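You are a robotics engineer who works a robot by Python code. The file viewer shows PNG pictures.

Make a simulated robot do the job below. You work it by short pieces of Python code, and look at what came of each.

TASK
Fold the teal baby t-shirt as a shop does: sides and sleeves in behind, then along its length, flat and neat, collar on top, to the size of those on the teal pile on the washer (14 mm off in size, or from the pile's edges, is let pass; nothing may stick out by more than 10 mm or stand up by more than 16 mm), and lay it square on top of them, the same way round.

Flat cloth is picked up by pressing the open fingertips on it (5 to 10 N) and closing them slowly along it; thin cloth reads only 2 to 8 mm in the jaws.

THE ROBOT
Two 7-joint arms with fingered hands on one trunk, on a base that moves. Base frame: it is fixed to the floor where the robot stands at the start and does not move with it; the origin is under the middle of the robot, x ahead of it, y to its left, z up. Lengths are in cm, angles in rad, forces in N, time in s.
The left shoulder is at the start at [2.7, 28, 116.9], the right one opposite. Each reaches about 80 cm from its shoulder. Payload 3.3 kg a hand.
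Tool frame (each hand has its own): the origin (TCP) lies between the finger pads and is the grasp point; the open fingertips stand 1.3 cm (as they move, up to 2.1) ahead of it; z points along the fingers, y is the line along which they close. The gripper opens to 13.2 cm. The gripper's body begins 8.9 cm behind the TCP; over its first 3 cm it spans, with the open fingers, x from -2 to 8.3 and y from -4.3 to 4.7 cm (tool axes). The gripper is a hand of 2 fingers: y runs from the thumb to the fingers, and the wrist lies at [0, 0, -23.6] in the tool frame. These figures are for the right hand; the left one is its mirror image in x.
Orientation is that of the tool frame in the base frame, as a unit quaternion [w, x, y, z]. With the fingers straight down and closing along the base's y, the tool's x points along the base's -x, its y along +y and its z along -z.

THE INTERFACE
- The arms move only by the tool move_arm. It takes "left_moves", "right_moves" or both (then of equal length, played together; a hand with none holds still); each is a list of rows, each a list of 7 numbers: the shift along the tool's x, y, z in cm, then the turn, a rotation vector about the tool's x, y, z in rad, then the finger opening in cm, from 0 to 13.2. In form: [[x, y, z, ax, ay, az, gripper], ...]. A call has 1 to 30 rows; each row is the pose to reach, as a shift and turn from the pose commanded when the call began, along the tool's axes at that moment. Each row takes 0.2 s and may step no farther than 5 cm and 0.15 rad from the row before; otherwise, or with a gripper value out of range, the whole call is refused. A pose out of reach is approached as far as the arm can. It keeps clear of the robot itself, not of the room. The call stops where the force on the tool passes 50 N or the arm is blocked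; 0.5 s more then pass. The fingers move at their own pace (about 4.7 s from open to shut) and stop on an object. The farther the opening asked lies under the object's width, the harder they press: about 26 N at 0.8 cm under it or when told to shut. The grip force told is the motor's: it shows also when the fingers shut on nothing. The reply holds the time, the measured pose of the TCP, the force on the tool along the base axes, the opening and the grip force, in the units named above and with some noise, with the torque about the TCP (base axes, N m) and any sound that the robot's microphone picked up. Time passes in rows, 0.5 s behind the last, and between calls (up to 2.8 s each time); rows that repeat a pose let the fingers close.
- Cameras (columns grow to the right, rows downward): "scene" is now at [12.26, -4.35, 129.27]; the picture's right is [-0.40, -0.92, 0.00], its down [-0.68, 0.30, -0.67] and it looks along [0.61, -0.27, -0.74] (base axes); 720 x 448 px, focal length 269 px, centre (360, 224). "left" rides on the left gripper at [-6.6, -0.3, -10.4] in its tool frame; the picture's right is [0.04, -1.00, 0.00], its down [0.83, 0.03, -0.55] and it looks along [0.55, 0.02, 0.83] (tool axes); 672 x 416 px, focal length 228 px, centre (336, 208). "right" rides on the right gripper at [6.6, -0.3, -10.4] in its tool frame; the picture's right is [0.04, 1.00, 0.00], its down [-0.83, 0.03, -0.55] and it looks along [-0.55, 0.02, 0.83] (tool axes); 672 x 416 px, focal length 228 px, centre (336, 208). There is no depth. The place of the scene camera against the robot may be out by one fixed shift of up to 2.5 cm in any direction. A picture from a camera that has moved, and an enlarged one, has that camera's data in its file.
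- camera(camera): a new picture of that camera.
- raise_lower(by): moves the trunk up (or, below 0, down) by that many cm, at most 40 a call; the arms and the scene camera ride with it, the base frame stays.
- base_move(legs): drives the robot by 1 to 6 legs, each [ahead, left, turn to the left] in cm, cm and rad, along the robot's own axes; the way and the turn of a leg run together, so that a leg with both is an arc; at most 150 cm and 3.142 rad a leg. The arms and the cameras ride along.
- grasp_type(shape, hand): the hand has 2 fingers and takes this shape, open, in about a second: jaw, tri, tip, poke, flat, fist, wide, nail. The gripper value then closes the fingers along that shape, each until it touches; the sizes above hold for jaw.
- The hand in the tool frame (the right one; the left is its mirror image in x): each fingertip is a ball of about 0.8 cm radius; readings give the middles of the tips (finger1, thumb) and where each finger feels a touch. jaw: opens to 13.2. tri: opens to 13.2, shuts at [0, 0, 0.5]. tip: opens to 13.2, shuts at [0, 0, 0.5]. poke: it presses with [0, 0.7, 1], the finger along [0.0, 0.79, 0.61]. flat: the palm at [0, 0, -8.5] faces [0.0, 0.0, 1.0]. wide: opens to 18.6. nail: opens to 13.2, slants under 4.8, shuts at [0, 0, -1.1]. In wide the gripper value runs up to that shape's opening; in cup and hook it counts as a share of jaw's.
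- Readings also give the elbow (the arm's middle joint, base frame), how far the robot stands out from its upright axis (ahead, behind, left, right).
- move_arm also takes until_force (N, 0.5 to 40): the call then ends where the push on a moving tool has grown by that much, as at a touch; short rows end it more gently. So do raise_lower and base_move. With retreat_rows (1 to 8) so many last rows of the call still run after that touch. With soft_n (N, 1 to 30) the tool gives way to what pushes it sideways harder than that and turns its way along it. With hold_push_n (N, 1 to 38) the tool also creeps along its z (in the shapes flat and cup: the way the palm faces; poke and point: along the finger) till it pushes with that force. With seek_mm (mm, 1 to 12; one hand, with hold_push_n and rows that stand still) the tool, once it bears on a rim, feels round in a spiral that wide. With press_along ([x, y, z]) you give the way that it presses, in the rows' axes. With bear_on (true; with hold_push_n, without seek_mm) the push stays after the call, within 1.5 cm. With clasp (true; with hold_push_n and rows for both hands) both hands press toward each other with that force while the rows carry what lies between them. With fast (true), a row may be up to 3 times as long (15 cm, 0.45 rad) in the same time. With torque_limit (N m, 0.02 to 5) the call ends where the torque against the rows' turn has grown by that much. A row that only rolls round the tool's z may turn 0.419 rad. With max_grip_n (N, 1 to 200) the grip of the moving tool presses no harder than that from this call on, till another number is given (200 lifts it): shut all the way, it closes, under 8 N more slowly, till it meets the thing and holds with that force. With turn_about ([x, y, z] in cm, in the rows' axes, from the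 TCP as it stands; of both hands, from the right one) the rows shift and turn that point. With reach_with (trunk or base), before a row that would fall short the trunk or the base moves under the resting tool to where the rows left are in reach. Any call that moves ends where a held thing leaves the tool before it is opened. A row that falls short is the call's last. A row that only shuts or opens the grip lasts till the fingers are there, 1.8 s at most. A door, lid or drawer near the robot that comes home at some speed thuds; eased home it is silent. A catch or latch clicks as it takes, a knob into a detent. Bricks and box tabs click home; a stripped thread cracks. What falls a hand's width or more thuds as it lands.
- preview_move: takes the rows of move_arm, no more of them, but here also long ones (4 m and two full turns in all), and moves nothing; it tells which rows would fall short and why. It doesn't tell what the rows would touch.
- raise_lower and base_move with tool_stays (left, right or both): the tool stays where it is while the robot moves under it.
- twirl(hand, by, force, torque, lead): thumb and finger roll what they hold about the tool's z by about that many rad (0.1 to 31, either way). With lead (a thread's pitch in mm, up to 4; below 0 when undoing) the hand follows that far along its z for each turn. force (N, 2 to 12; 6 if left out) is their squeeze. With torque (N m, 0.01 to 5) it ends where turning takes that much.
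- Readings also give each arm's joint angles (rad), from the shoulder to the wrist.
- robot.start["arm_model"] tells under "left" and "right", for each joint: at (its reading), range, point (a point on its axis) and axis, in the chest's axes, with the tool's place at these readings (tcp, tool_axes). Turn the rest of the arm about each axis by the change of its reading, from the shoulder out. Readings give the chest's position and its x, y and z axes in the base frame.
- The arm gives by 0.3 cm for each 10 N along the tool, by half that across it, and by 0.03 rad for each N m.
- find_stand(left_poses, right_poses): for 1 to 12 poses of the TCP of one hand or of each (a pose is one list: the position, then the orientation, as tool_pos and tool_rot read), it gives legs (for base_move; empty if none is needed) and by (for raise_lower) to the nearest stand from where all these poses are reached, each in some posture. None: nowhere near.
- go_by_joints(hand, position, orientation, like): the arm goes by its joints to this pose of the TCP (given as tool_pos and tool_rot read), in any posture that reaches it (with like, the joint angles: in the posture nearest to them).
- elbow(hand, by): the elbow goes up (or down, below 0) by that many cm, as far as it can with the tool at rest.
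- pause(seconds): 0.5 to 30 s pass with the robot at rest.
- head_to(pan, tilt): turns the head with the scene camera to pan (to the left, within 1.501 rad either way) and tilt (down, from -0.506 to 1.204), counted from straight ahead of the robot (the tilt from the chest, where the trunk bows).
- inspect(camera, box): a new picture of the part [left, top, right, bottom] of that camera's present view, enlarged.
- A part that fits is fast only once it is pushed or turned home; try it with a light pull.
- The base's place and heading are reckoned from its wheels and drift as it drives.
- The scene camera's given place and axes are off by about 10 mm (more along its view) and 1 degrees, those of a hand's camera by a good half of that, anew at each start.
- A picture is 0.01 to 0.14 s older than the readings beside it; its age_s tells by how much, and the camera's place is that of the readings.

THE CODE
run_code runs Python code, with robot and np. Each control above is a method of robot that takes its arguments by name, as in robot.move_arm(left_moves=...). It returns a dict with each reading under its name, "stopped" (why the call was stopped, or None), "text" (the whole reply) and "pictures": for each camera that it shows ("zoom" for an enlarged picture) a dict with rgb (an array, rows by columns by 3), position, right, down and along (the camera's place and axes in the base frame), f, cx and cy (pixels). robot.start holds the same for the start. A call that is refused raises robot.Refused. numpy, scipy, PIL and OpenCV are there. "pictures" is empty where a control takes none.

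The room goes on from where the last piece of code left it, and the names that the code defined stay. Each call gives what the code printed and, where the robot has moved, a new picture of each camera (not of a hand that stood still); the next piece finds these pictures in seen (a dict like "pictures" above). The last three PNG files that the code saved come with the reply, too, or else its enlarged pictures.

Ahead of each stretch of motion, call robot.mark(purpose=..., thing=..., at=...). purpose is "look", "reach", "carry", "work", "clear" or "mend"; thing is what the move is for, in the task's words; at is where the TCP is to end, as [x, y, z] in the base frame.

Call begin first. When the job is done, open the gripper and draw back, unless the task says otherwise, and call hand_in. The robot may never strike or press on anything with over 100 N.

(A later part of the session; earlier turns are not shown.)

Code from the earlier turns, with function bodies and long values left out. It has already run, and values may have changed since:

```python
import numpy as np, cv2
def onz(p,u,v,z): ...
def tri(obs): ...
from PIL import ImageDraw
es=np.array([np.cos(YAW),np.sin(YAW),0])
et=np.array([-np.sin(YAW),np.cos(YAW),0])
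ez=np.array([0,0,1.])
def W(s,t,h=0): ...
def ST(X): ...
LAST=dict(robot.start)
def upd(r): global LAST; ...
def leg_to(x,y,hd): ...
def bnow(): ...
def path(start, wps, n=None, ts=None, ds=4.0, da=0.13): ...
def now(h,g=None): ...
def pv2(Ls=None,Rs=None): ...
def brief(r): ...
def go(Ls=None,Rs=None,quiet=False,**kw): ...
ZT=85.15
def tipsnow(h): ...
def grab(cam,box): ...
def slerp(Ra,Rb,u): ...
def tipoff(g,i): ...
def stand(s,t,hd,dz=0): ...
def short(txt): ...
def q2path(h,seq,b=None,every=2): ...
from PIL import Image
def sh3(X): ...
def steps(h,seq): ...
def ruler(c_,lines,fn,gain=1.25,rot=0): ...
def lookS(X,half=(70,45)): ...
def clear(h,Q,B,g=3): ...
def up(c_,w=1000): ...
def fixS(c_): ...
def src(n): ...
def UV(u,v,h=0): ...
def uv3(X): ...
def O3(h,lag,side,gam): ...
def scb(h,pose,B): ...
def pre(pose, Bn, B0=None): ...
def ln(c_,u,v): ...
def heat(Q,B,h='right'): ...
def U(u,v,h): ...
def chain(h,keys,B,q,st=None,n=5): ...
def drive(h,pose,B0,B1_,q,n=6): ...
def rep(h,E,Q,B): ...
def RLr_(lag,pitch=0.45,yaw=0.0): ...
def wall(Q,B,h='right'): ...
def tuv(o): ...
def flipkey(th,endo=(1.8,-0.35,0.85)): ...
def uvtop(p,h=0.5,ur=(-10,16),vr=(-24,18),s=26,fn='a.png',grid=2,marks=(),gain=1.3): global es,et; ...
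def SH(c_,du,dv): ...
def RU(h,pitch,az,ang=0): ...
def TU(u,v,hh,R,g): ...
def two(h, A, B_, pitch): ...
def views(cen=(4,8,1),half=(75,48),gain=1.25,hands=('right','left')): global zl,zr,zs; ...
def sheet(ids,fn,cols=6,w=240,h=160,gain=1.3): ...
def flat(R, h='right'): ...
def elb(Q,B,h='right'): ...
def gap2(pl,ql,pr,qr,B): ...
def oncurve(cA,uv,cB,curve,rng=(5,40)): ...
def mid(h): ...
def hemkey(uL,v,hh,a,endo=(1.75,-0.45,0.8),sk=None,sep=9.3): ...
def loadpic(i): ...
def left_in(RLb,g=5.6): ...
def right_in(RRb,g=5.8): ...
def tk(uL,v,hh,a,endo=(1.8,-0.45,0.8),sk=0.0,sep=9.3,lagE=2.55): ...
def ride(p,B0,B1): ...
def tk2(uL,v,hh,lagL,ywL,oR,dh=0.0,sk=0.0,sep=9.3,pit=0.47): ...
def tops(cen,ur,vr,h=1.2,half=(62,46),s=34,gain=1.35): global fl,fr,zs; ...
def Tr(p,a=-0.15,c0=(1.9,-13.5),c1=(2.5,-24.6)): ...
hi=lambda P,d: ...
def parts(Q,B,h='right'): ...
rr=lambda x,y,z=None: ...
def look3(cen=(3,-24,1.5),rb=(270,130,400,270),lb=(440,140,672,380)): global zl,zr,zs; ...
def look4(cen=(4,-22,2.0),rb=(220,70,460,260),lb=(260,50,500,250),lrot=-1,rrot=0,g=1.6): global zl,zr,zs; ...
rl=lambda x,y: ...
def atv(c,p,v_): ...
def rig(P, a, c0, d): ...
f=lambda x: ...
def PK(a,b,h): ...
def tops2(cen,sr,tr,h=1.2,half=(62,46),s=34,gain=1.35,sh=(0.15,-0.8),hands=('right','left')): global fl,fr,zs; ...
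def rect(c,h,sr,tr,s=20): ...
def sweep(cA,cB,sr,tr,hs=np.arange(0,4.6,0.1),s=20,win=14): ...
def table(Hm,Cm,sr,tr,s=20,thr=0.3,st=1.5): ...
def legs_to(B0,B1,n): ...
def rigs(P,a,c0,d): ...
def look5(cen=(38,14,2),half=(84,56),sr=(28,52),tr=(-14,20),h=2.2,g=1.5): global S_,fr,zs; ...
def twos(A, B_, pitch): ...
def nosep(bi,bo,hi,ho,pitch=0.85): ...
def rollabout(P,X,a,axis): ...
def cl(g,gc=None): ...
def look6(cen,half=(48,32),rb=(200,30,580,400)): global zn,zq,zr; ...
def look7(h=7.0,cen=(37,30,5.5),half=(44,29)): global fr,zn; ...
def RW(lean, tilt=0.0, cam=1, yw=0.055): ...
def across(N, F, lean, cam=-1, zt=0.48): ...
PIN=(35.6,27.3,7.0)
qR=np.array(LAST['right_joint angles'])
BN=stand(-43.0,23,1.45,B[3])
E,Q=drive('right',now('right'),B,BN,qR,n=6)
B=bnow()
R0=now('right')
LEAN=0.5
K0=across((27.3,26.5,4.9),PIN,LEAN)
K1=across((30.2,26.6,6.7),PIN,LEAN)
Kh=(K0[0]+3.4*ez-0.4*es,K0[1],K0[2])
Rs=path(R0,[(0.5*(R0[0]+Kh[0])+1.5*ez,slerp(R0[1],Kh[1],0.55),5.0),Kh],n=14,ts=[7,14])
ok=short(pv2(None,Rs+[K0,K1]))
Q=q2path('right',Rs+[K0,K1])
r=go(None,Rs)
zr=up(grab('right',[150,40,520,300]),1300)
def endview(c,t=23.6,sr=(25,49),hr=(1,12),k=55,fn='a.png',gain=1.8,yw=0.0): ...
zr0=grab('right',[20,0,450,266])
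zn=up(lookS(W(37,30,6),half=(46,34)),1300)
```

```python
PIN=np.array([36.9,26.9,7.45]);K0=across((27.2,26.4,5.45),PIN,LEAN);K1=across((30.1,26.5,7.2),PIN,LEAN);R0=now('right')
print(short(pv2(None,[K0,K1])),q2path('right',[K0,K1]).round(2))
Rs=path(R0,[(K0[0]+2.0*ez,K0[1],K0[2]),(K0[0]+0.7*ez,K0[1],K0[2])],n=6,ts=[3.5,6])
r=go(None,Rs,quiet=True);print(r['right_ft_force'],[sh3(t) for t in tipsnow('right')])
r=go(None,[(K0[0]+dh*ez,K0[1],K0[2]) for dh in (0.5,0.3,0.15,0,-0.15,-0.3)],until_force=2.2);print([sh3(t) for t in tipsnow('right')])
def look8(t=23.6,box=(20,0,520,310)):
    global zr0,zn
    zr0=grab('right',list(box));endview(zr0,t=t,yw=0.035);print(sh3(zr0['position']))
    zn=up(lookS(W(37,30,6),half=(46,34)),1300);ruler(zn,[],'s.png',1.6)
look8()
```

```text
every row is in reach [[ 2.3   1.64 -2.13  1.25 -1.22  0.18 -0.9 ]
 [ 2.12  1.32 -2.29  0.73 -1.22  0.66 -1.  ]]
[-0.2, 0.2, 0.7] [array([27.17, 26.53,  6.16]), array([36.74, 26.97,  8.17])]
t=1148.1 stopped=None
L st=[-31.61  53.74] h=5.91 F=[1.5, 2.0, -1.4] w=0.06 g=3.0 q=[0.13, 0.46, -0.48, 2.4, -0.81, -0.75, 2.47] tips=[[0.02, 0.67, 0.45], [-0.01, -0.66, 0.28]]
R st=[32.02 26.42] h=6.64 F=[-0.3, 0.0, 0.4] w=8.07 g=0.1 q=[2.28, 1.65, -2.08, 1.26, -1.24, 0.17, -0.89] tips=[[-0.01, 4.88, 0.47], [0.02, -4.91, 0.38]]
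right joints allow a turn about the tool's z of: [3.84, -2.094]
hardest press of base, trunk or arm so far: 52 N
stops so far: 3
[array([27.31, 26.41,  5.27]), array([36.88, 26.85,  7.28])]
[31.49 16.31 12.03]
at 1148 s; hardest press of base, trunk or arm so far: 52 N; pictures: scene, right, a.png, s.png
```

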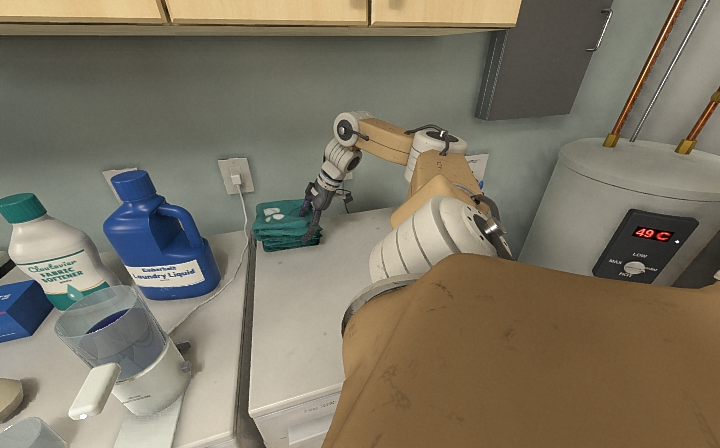

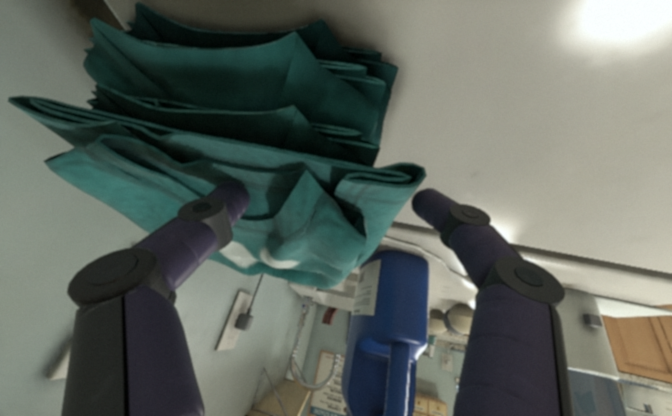

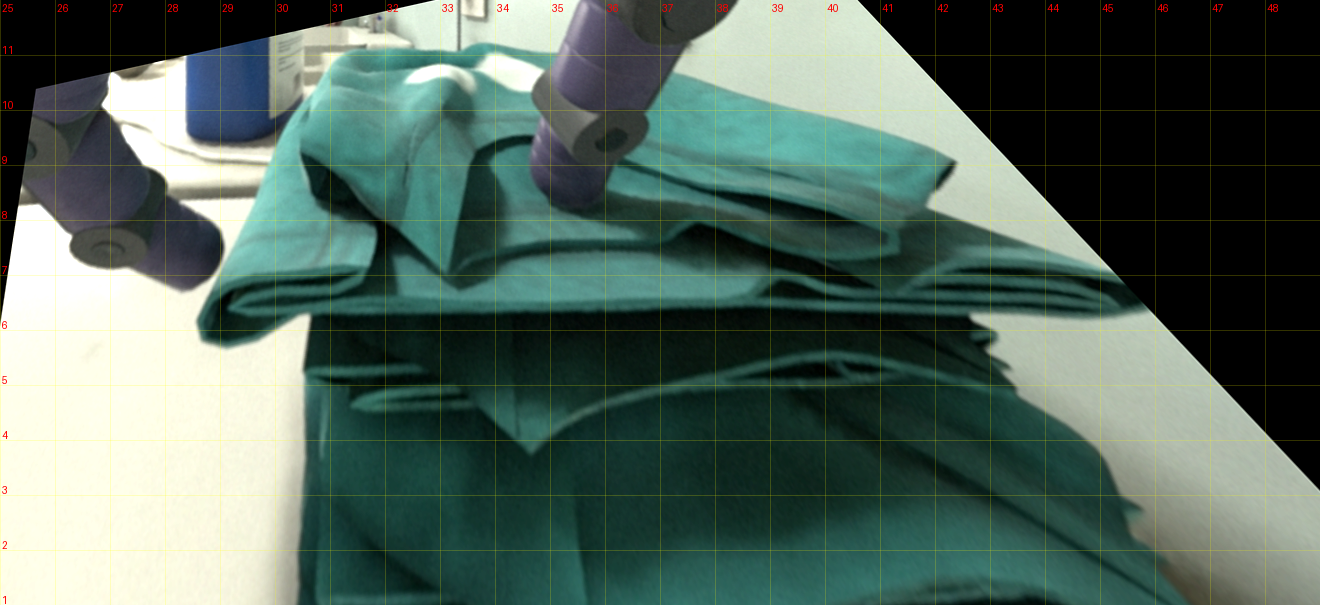

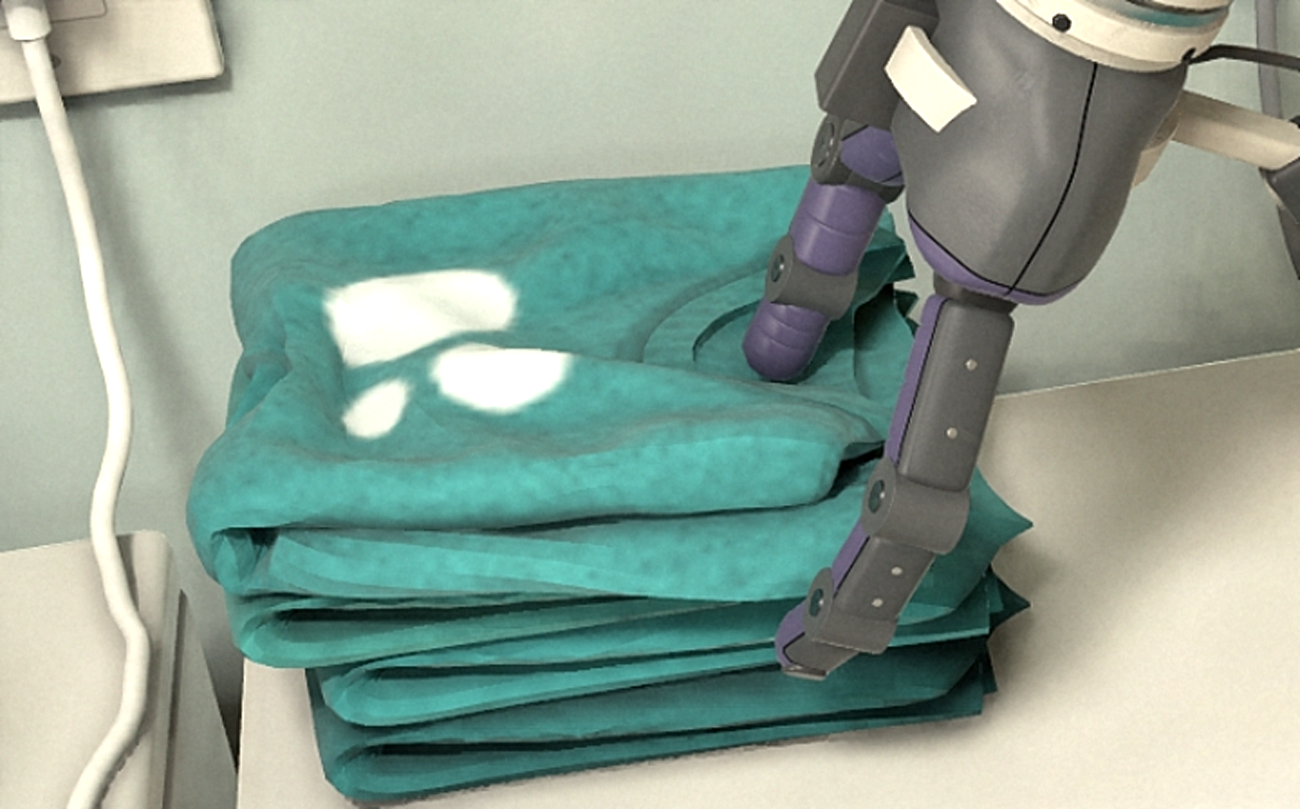

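```python
g0=K0[2]
Rs=[across((27.2,26.4,5.3),(36.9,26.9,h_),LEAN)[:2]+(g0,) for h_ in (7.05,6.9,6.75,6.6,6.45,6.3,6.15)]
r=go(None,Rs,until_force=2.0);print([sh3(t) for t in tipsnow('right')])
look8()
```

```text
t=1149.5 stopped=stopped in row 4 (right hand): the force on the tool changed by as much as was asked; the commanded pose now lies on the row's line, as far along as the tool got
L st=[-31.61  53.74] h=5.91 F=[1.4, 2.2, -1.6] w=0.06 g=3.5 q=[0.13, 0.46, -0.49, 2.4, -0.81, -0.75, 2.47] tips=[[0.02, 0.67, 0.45], [-0.01, -0.66, 0.28]]
R st=[32.05 26.37] h=6.57 F=[-0.8, 0.3, 3.2] w=8.25 g=0.1 q=[2.26, 1.6, -2.1, 1.18, -1.24, 0.24, -0.91] tips=[[-0.01, 4.88, 0.47], [-0.05, -5.01, 0.57]]
right joints allow a turn about the tool's z of: [3.84, -2.094]
hardest press of base, trunk or arm so far: 52 N
stops so far: 3
stopped in row 4 (right hand): the force on the tool changed by as much as was asked; the commanded pose now lies on the row's line, as far along as the tool got
[array([27.3 , 26.35,  5.39]), array([37.05, 26.95,  6.9 ])]
[31.74 16.25 11.99]
at 1150 s; hardest press of base, trunk or arm so far: 52 N; pictures: scene, a.png, s.png
```

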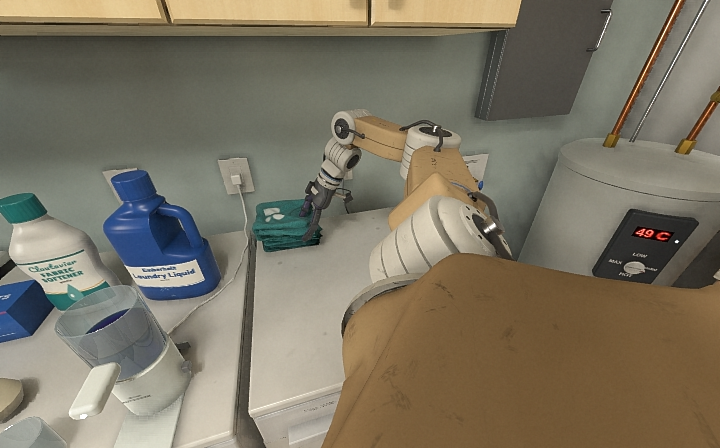

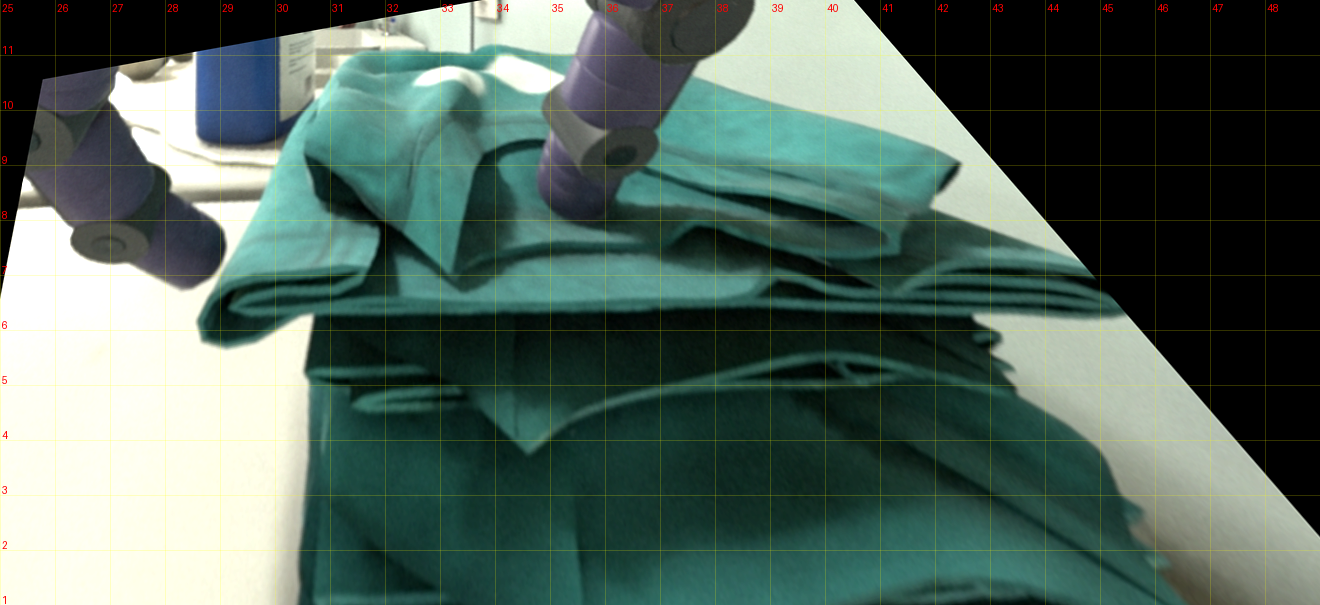

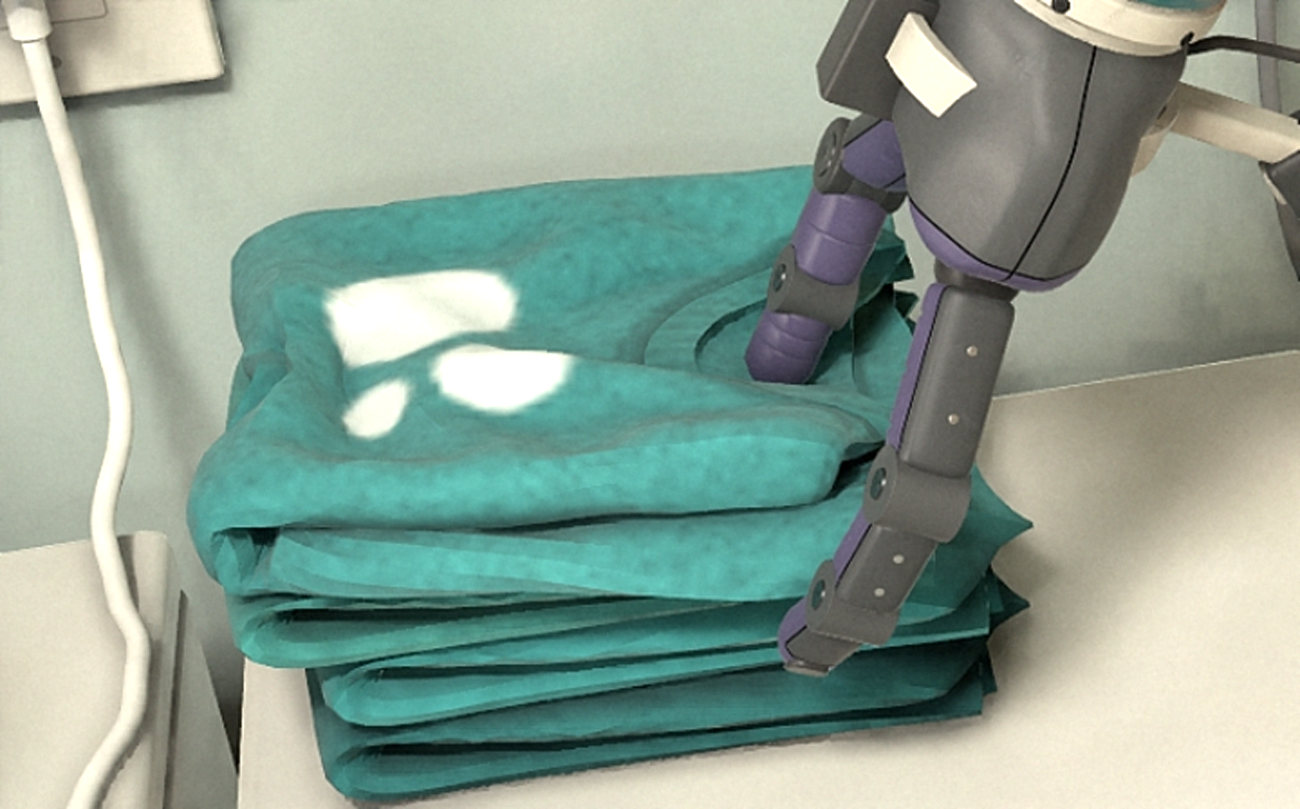

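```python
PIN=np.array([36.95,26.92,6.78])
Rs=[across((s_,26.4,h_),PIN,LEAN) for s_,h_ in [(27.6,5.45),(28.05,5.75),(28.5,6.15),(28.95,6.5),(29.4,6.8),(29.8,6.95),(30.15,7.05),(30.15,7.05)]]
ok=short(pv2(None,Rs));print(ok);assert ok=='every row is in reach'
robot.mark(purpose='work',thing='folded teal baby t-shirt (tuck the near side in)',at=[float(x) for x in Rs[-1][0]])
r=go(None,Rs);print([sh3(t) for t in tipsnow('right')])
look8()
```

```text
every row is in reach
t=1151.6 stopped=None
L st=[-31.68  53.75] h=5.92 F=[1.2, 2.3, -1.5] w=0.00 g=3.0 q=[0.13, 0.45, -0.49, 2.4, -0.81, -0.75, 2.47] tips=[[0.02, 0.67, 0.45], [0.04, -0.72, 0.41]]
R st=[33.52 26.51] h=7.56 F=[-4.4, -1.5, 9.4] w=5.11 g=0.0 q=[1.98, 1.14, -2.51, 0.47, -1.15, 1.06, -1.0] tips=[[0.04, 3.28, 0.51], [0.02, -3.43, 0.55]]
right joints allow a turn about the tool's z of: [4.014, -2.094]
hardest press of base, trunk or arm so far: 52 N
stops so far: 3
[array([30.22, 26.48,  7.22]), array([36.9 , 27.  ,  6.94])]
[34.48 16.51 13.12]
at 1152 s; hardest press of base, trunk or arm so far: 52 N; pictures: scene, right, a.png, s.png
```

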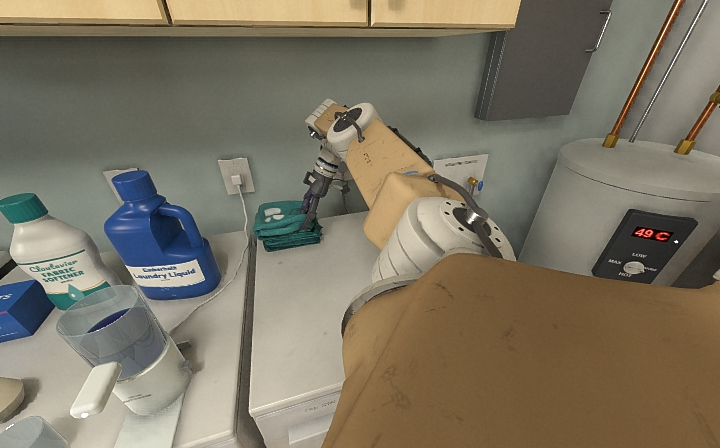

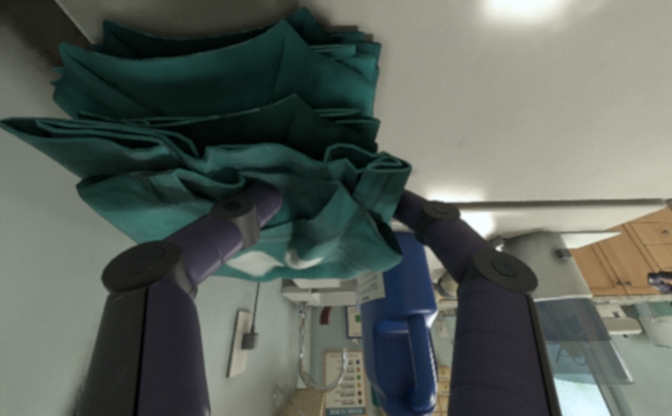

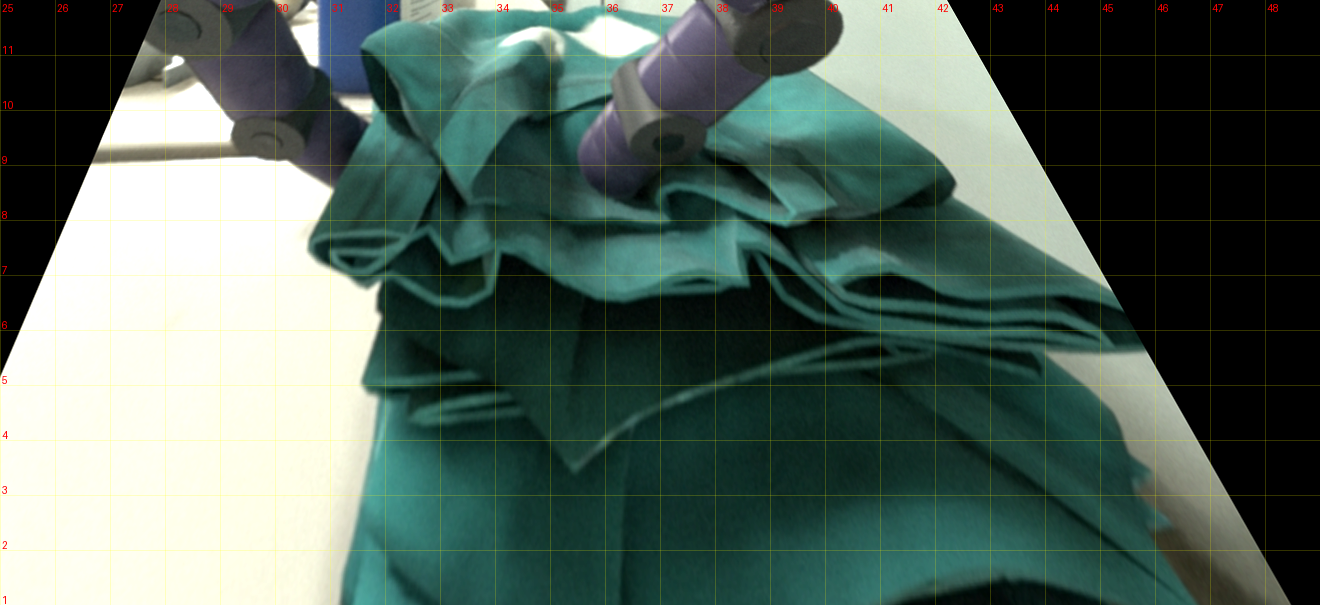

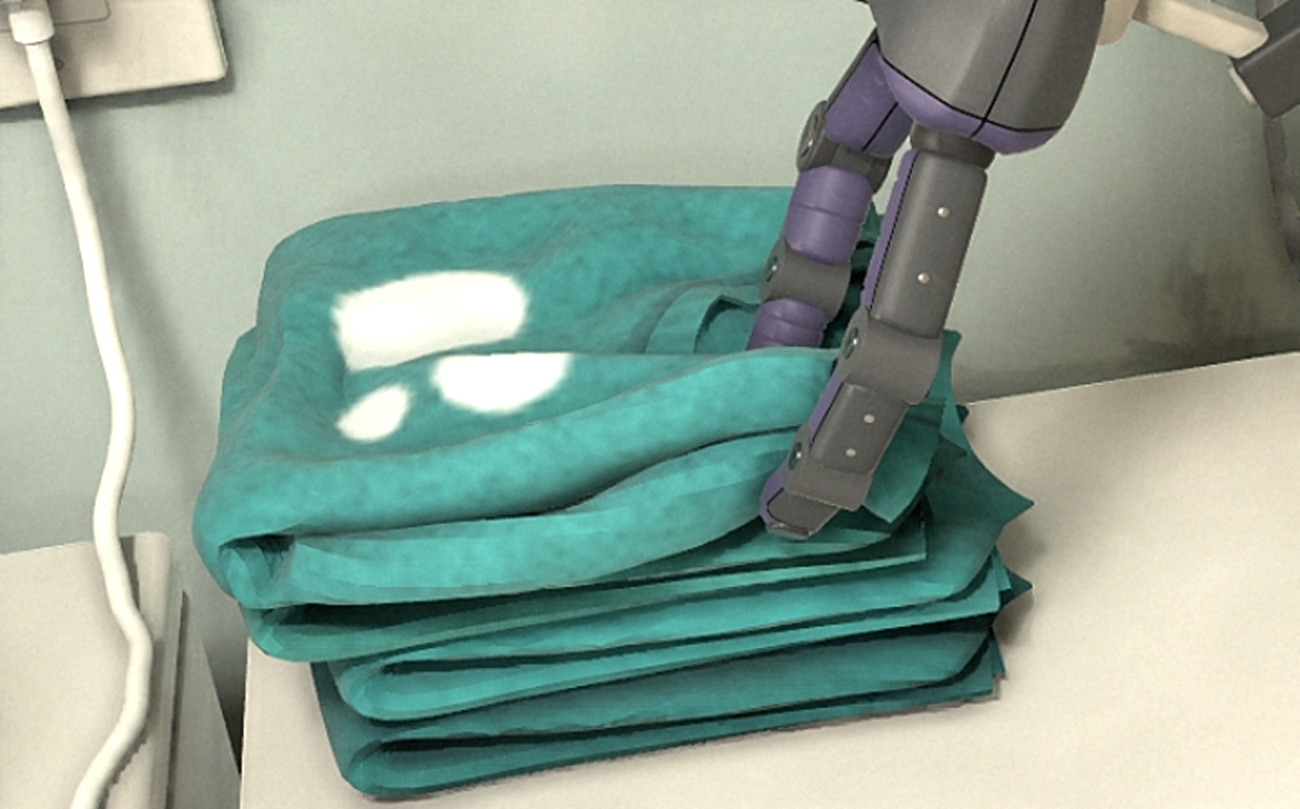

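```python
PIN=np.array([36.88,26.98,7.0])
Rs=[across((30.2,26.45,7.2),PIN,LEAN)]+[across((s_,26.45,h_),PIN,LEAN) for s_,h_ in [(29.9,7.2),(29.5,7.15),(29.05,7.1),(28.6,7.05),(28.2,7.0)]]
robot.mark(purpose='clear',thing='folded teal baby t-shirt (near side)',at=[float(x) for x in Rs[-1][0]])
r=go(None,Rs);print([sh3(t) for t in tipsnow('right')])
look8()
```

```text
t=1153.3 stopped=None
L st=[-31.61  53.74] h=5.92 F=[1.6, 2.2, -1.1] w=0.00 g=3.0 q=[0.13, 0.45, -0.49, 2.4, -0.81, -0.75, 2.47] tips=[[0.02, 0.67, 0.45], [0.04, -0.72, 0.41]]
R st=[32.7 26.5] h=7.34 F=[-1.6, -0.8, 6.1] w=7.49 g=0.1 q=[2.06, 1.3, -2.21, 0.68, -1.3, 0.68, -1.06] tips=[[0.0, 4.34, 0.45], [-0.01, -4.98, 0.42]]
right joints allow a turn about the tool's z of: [4.189, -2.094]
hardest press of base, trunk or arm so far: 52 N
stops so far: 3
[array([28.35, 26.43,  6.95]), array([37.65, 27.05,  6.97])]
[33.39 16.44 12.81]
at 1153 s; hardest press of base, trunk or arm so far: 52 N; pictures: scene, right, a.png, s.png
```

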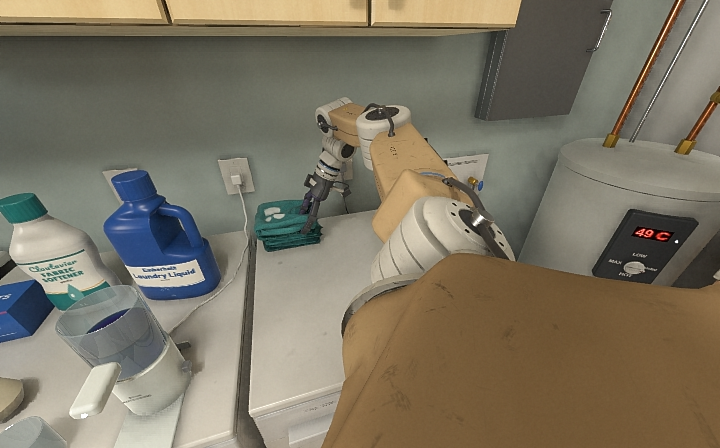

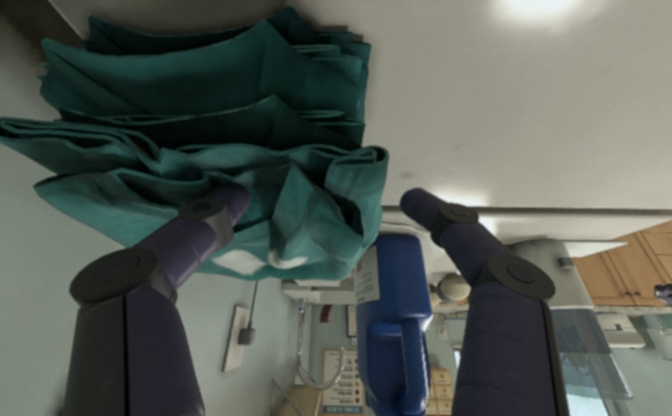

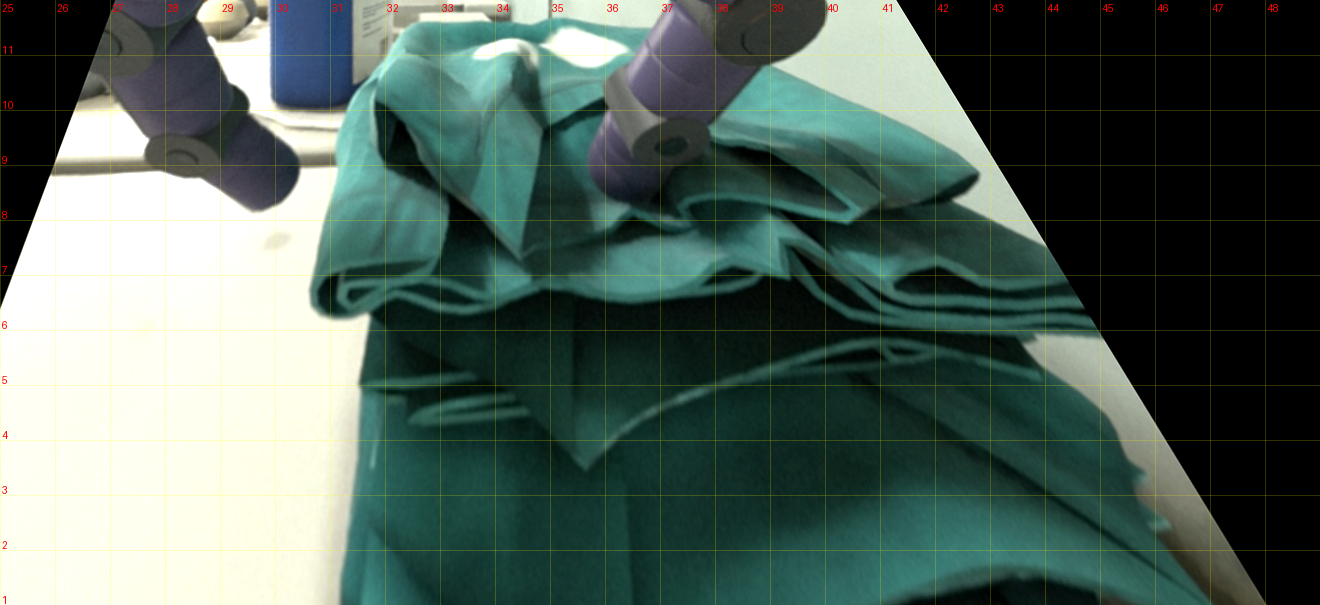

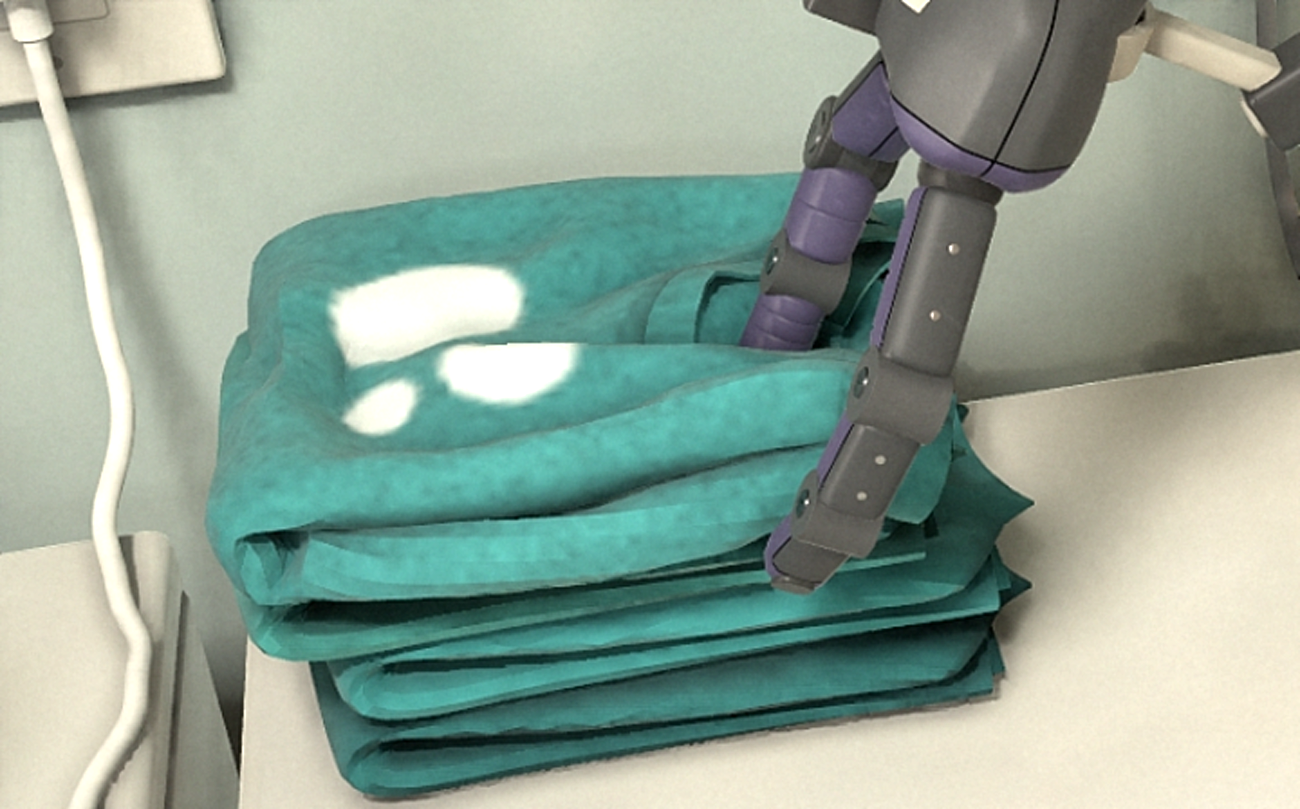

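```python
R0=now('right');g_=R0[2];V=across((32.0,25.0,10.6),(40.7,25.5,13.3),0.5);V=(V[0],V[1],g_)
Rs=path(R0,[(R0[0]+1.6*ez,R0[1],g_),(R0[0]+3.6*ez+0.8*es,slerp(R0[1],V[1],0.35),g_),V],n=8,ts=[2.5,5,8])
ok=short(pv2(None,Rs));print(ok,q2path('right',Rs)[-1].round(2));assert ok=='every row is in reach'
r=go(None,Rs);print([sh3(t) for t in tipsnow('right')])
look8(box=(90,0,560,291))
zr=up(zr0,1300);ruler(zr,[],'r.png',1.8,rot=2)
```

```text
every row is in reach [ 2.37  1.55 -2.04  1.01 -1.34  0.15 -1.1 ]
t=1155.4 stopped=None
L st=[-31.61  53.74] h=5.92 F=[1.5, 2.0, -1.0] w=0.00 g=2.8 q=[0.13, 0.46, -0.48, 2.4, -0.81, -0.75, 2.48] tips=[[0.02, 0.67, 0.45], [0.04, -0.72, 0.41]]
R st=[36.09 24.9 ] h=12.17 F=[-0.4, 0.2, 0.5] w=7.64 g=0.0 q=[2.38, 1.57, -2.0, 1.04, -1.37, 0.11, -1.08] tips=[[0.0, 4.53, 0.57], [0.04, -4.6, 0.49]]
right joints allow a turn about the tool's z of: [4.014, -1.92]
hardest press of base, trunk or arm so far: 52 N
stops so far: 3
[array([31.9 , 24.97, 10.38]), array([40.61, 25.32, 13.07])]
[35.   14.79 17.46]
at 1155 s; hardest press of base, trunk or arm so far: 52 N; pictures: scene, right, a.png, s.png, r.png
```

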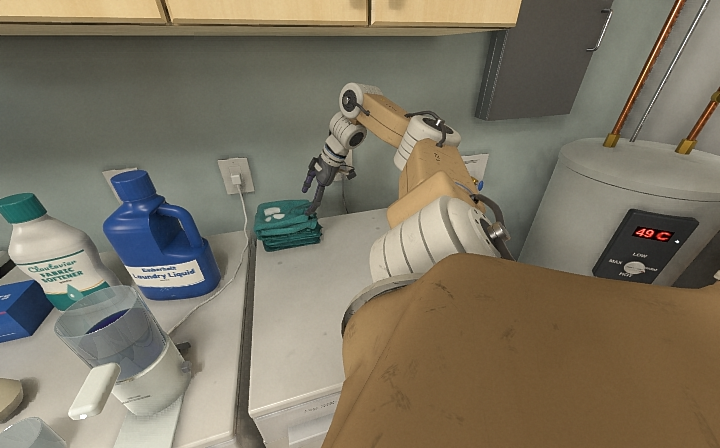

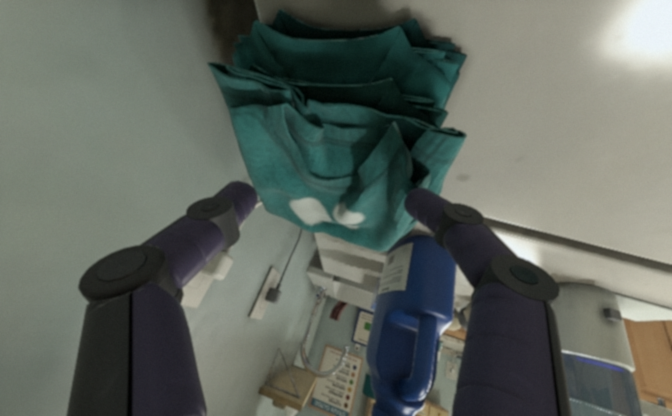

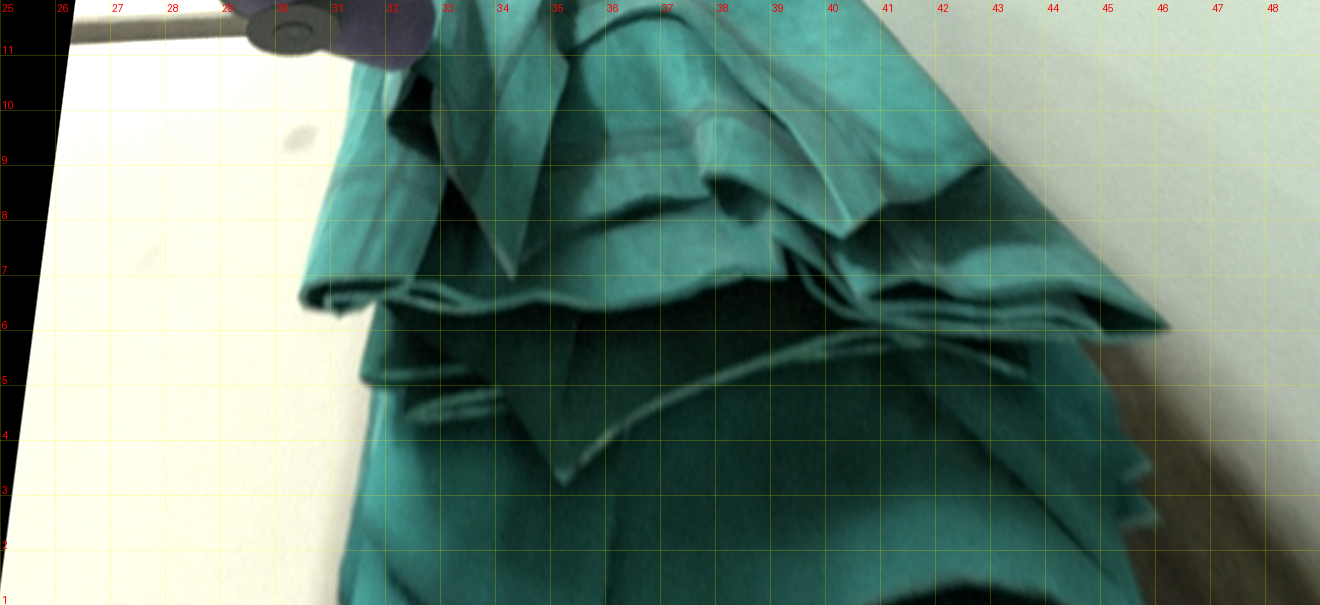

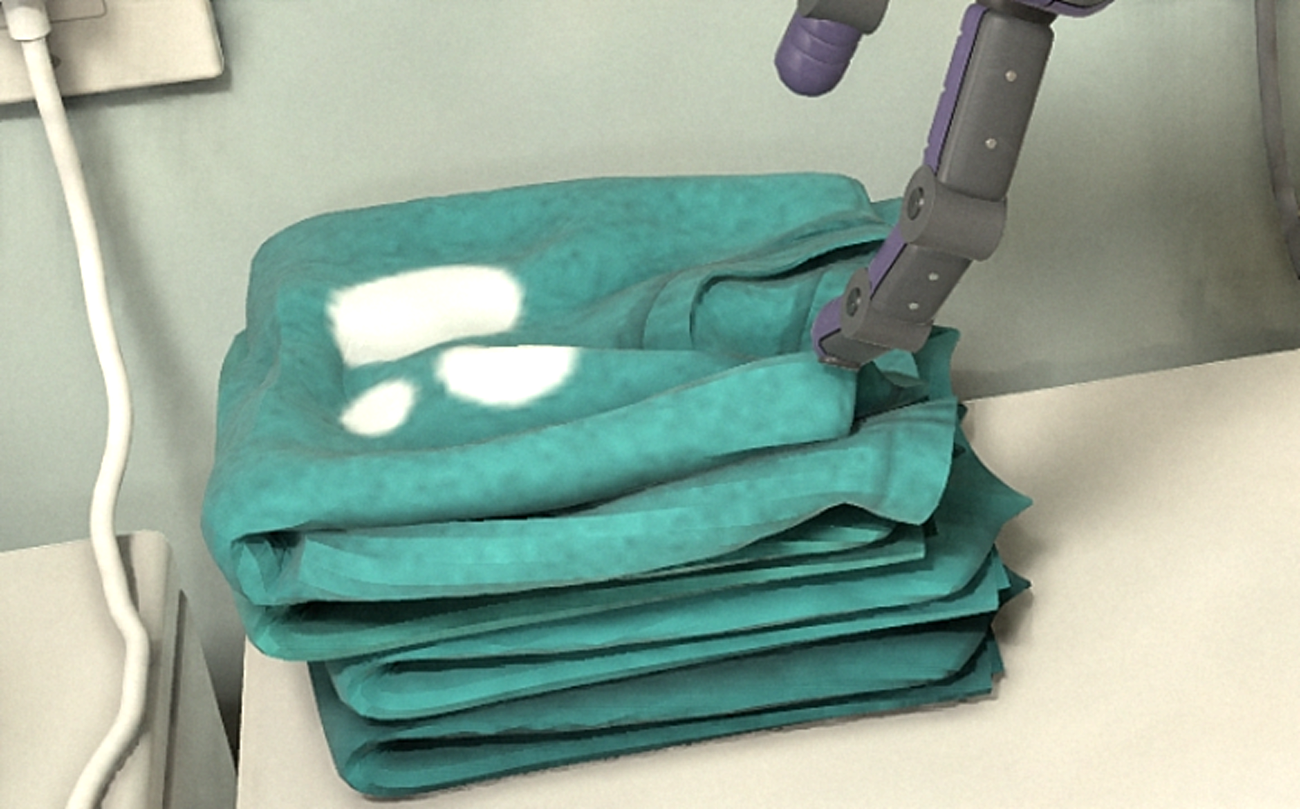

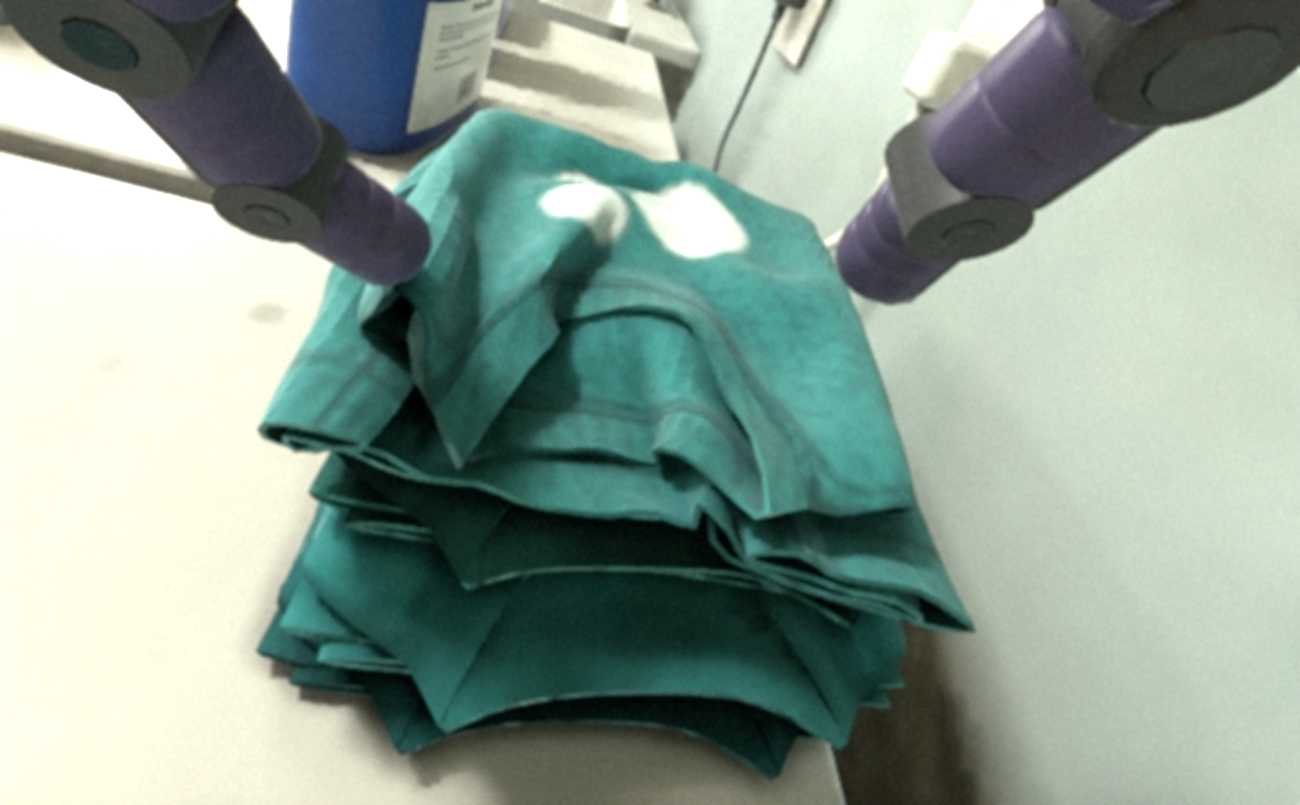

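```python
rr2=lambda x,y:(zr,zr['rgb'].shape[1]-x,zr['rgb'].shape[0]-y)
for nm,a,b in [('hemN',(922,524),(262,432)),('flapN',(955,401),(372,443)),('shN low',(852,434),(362,330)),('neck2N',(1032,503),(447,730)),('neck3N',(1031,584),(403,752)),('top hemN',(924,557),(312,495)),('2nd hemN',(998,609),(283,625)),('bot hemN',(991,694),(260,652)),('hemF',(900,198),(972,630)),('shF',(862,185),(912,505)),('neck2F',(958,335),(840,747)),('midpaw',(510,373),(603,212))]:
    X,e=tri([(zn,*a),rr2(*b)]);print(nm,sh3(X),e.round(2))
print('bot',sh3(onz(zn,375,797,ZT+0.05)),sh3(onz(zn,991,694,ZT+0.05)),'left edge',sh3(onz(zn,245,680,ZT)),sh3(onz(zn,238,800,ZT)),'back',sh3(onz(zn,975,401,ZT)),sh3(onz(zn,1295,353,ZT)))
zs0=lookS(W(37,31,6.5),half=(39,26));sr=(28,47);tr=(22,42)
Hm,Cm=sweep(zr0,zs0,sr,tr,hs=np.arange(5.5,11.1,0.1),win=12);table(Hm,Cm,sr,tr,thr=0.45,st=1.25)
```

```text
hemN [30.37 23.62  6.22] [0.01 0.01]
flapN [32.8  22.61  7.98] [0.04 0.04]
shN low [31.5  25.01  8.2 ] [0.06 0.06]
neck2N [35.68 21.02  2.97] [0.03 0.03]
neck3N [35.01 21.28  1.  ] [0.01 0.01]
top hemN [31.45 23.73  4.59] [0.03 0.03]
2nd hemN [31.83 22.16  2.59] [0.03 0.03]
bot hemN [31.23 22.55  0.52] [0.03 0.03]
hemF [45.83 23.64  6.53] [0.08 0.08]
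shF [43.63 24.57  8.34] [0.09 0.09]
neck2F [44.16 22.5   3.1 ] [0.04 0.04]
midpaw [35.67 33.    8.48] [0.21 0.21]
bot [30.59 37.09  0.05] [31.84 22.54  0.05] left edge [36.07 40.82  0.  ] [31.16 40.3   0.  ] back [45.79 22.31  0.  ] [46.62 13.1   0.  ]
       41.0  39.8  38.5  37.2  36.0  34.8  33.5  32.2  31.0  29.8  28.5  27.2  26.0  24.8  23.5  22.2
 46.0     .     .     .     .     .  11.0     .  10.3  10.4   8.7   8.6   8.6   8.5     .     .     .
 45.0     .     .   8.5   8.7     .     .     .     .   8.9   8.9   8.7   8.7   8.6   8.4     .     .
 44.0   8.4   8.5   8.6   8.7   8.9     .     .     .   8.9   8.9   8.8   8.7   8.6     .  10.5  11.0
 43.0   8.3   8.3   8.3   8.8   9.0     .     .     .   9.0   9.0   8.9     .   8.6     .     .     .
 42.0     .   8.4     .   8.0   8.3   8.5     .     .     .     .   8.3   8.4   8.5     .     .   9.2
 41.0     .     .     .   8.2   8.3   8.4   8.5     .     .  10.7   8.2   8.2   8.4   8.4     .   5.6
 40.0     .     .     .   8.7   8.4   8.5   8.6     .  11.0  10.8   8.3   8.2   8.3   8.4     .     .
 39.0     .     .     .     .   8.4   8.4   8.2   8.1   6.5   6.4   8.5   8.3   8.2   8.5     .     .
 38.0     .     .     .     .   8.2   8.4   8.4   8.1   8.3     .   8.5   8.4   9.8   9.9     .     .
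 37.0     .   8.5     .   8.2   8.2   8.5   6.9     .     .     .     .   6.9     .  10.0     .   7.1
 36.0   8.6   8.6     .   8.3   8.1     .   6.9  10.4     .   7.5     .     .     .   8.0     .   8.4
 35.0   9.3   8.7   5.8   8.1   8.1   6.6   9.0   9.0   9.0   8.9   8.9   8.1     .  10.9     .   8.4
 34.0   8.8   8.8   5.9   6.1  10.9  10.9   6.8   6.3   6.5   9.0   6.7   6.7   6.8     .     .     .
 33.0   9.2  10.9   6.0   6.1  10.9  11.0   6.8   6.5   6.5   6.7   6.7   6.8   6.8     .     .     .
 32.0   9.2  10.9     .   7.0   9.0   7.0   6.8   9.1   6.6   6.7   6.7   7.8   7.7   7.7   7.8   7.8
 31.0   9.2  10.9     .     .   9.0   9.0   8.9   9.1   8.0   7.8  10.6     .   7.8   8.0     .     .
 30.0   9.2  10.9     .   8.3   8.3   8.3   8.3   7.9     .     .     .   7.3   7.4   7.5     .     .
 29.0     .     .     .   6.9   6.8   9.0     .  10.6  10.6     .   5.5   7.7   7.4     .     .     .
at 1155 s; hardest press of base, trunk or arm so far: 52 N; pictures: 2857_zoom.png
```

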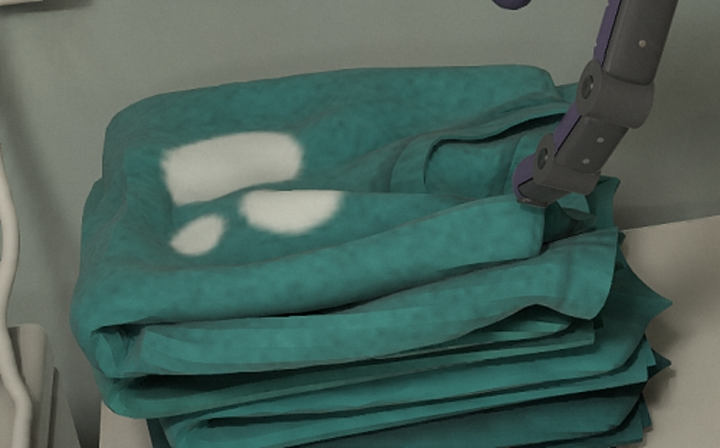

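```python
R0=now('right');g_=R0[2];V=across((27.4,31.6,11.2),(36.3,32.2,13.3),0.12);V=(V[0],V[1],g_)
Rs=path(R0,[(0.5*(R0[0]+V[0])+0.8*ez,slerp(R0[1],V[1],0.5),g_),V],n=8,ts=[4,8])
ok=short(pv2(None,Rs));print(ok,q2path('right',Rs)[-1].round(2));assert ok=='every row is in reach'
robot.mark(purpose='reach',thing='folded teal baby t-shirt (middle of the near side)',at=[float(x) for x in V[0]-5*ez])
r=go(None,Rs);print([sh3(t) for t in tipsnow('right')])
look7(7.0,half=(46,34))
```

```text
every row is in reach [ 2.22  1.13 -2.15  1.07 -1.45  0.11 -0.64]
t=1157.5 stopped=None
L st=[-31.61  53.76] h=5.91 F=[1.1, 1.9, -1.2] w=0.02 g=3.0 q=[0.12, 0.46, -0.49, 2.4, -0.81, -0.75, 2.47] tips=[[0.02, 0.67, 0.45], [0.04, -0.72, 0.41]]
R st=[31.79 31.83] h=12.65 F=[0.2, -0.1, 0.6] w=7.66 g=0.0 q=[2.21, 1.14, -2.1, 1.06, -1.48, 0.08, -0.65] tips=[[-0.01, 4.62, 0.57], [0.04, -4.6, 0.49]]
right joints allow a turn about the tool's z of: [3.491, -2.443]
hardest press of base, trunk or arm so far: 52 N
stops so far: 3
[array([27.42, 31.62, 11.05]), array([36.37, 32.16, 13.22])]
[30.28 24.42 21.32]
at 1157 s; hardest press of base, trunk or arm so far: 52 N; pictures: scene, right, s.png, a.png
```

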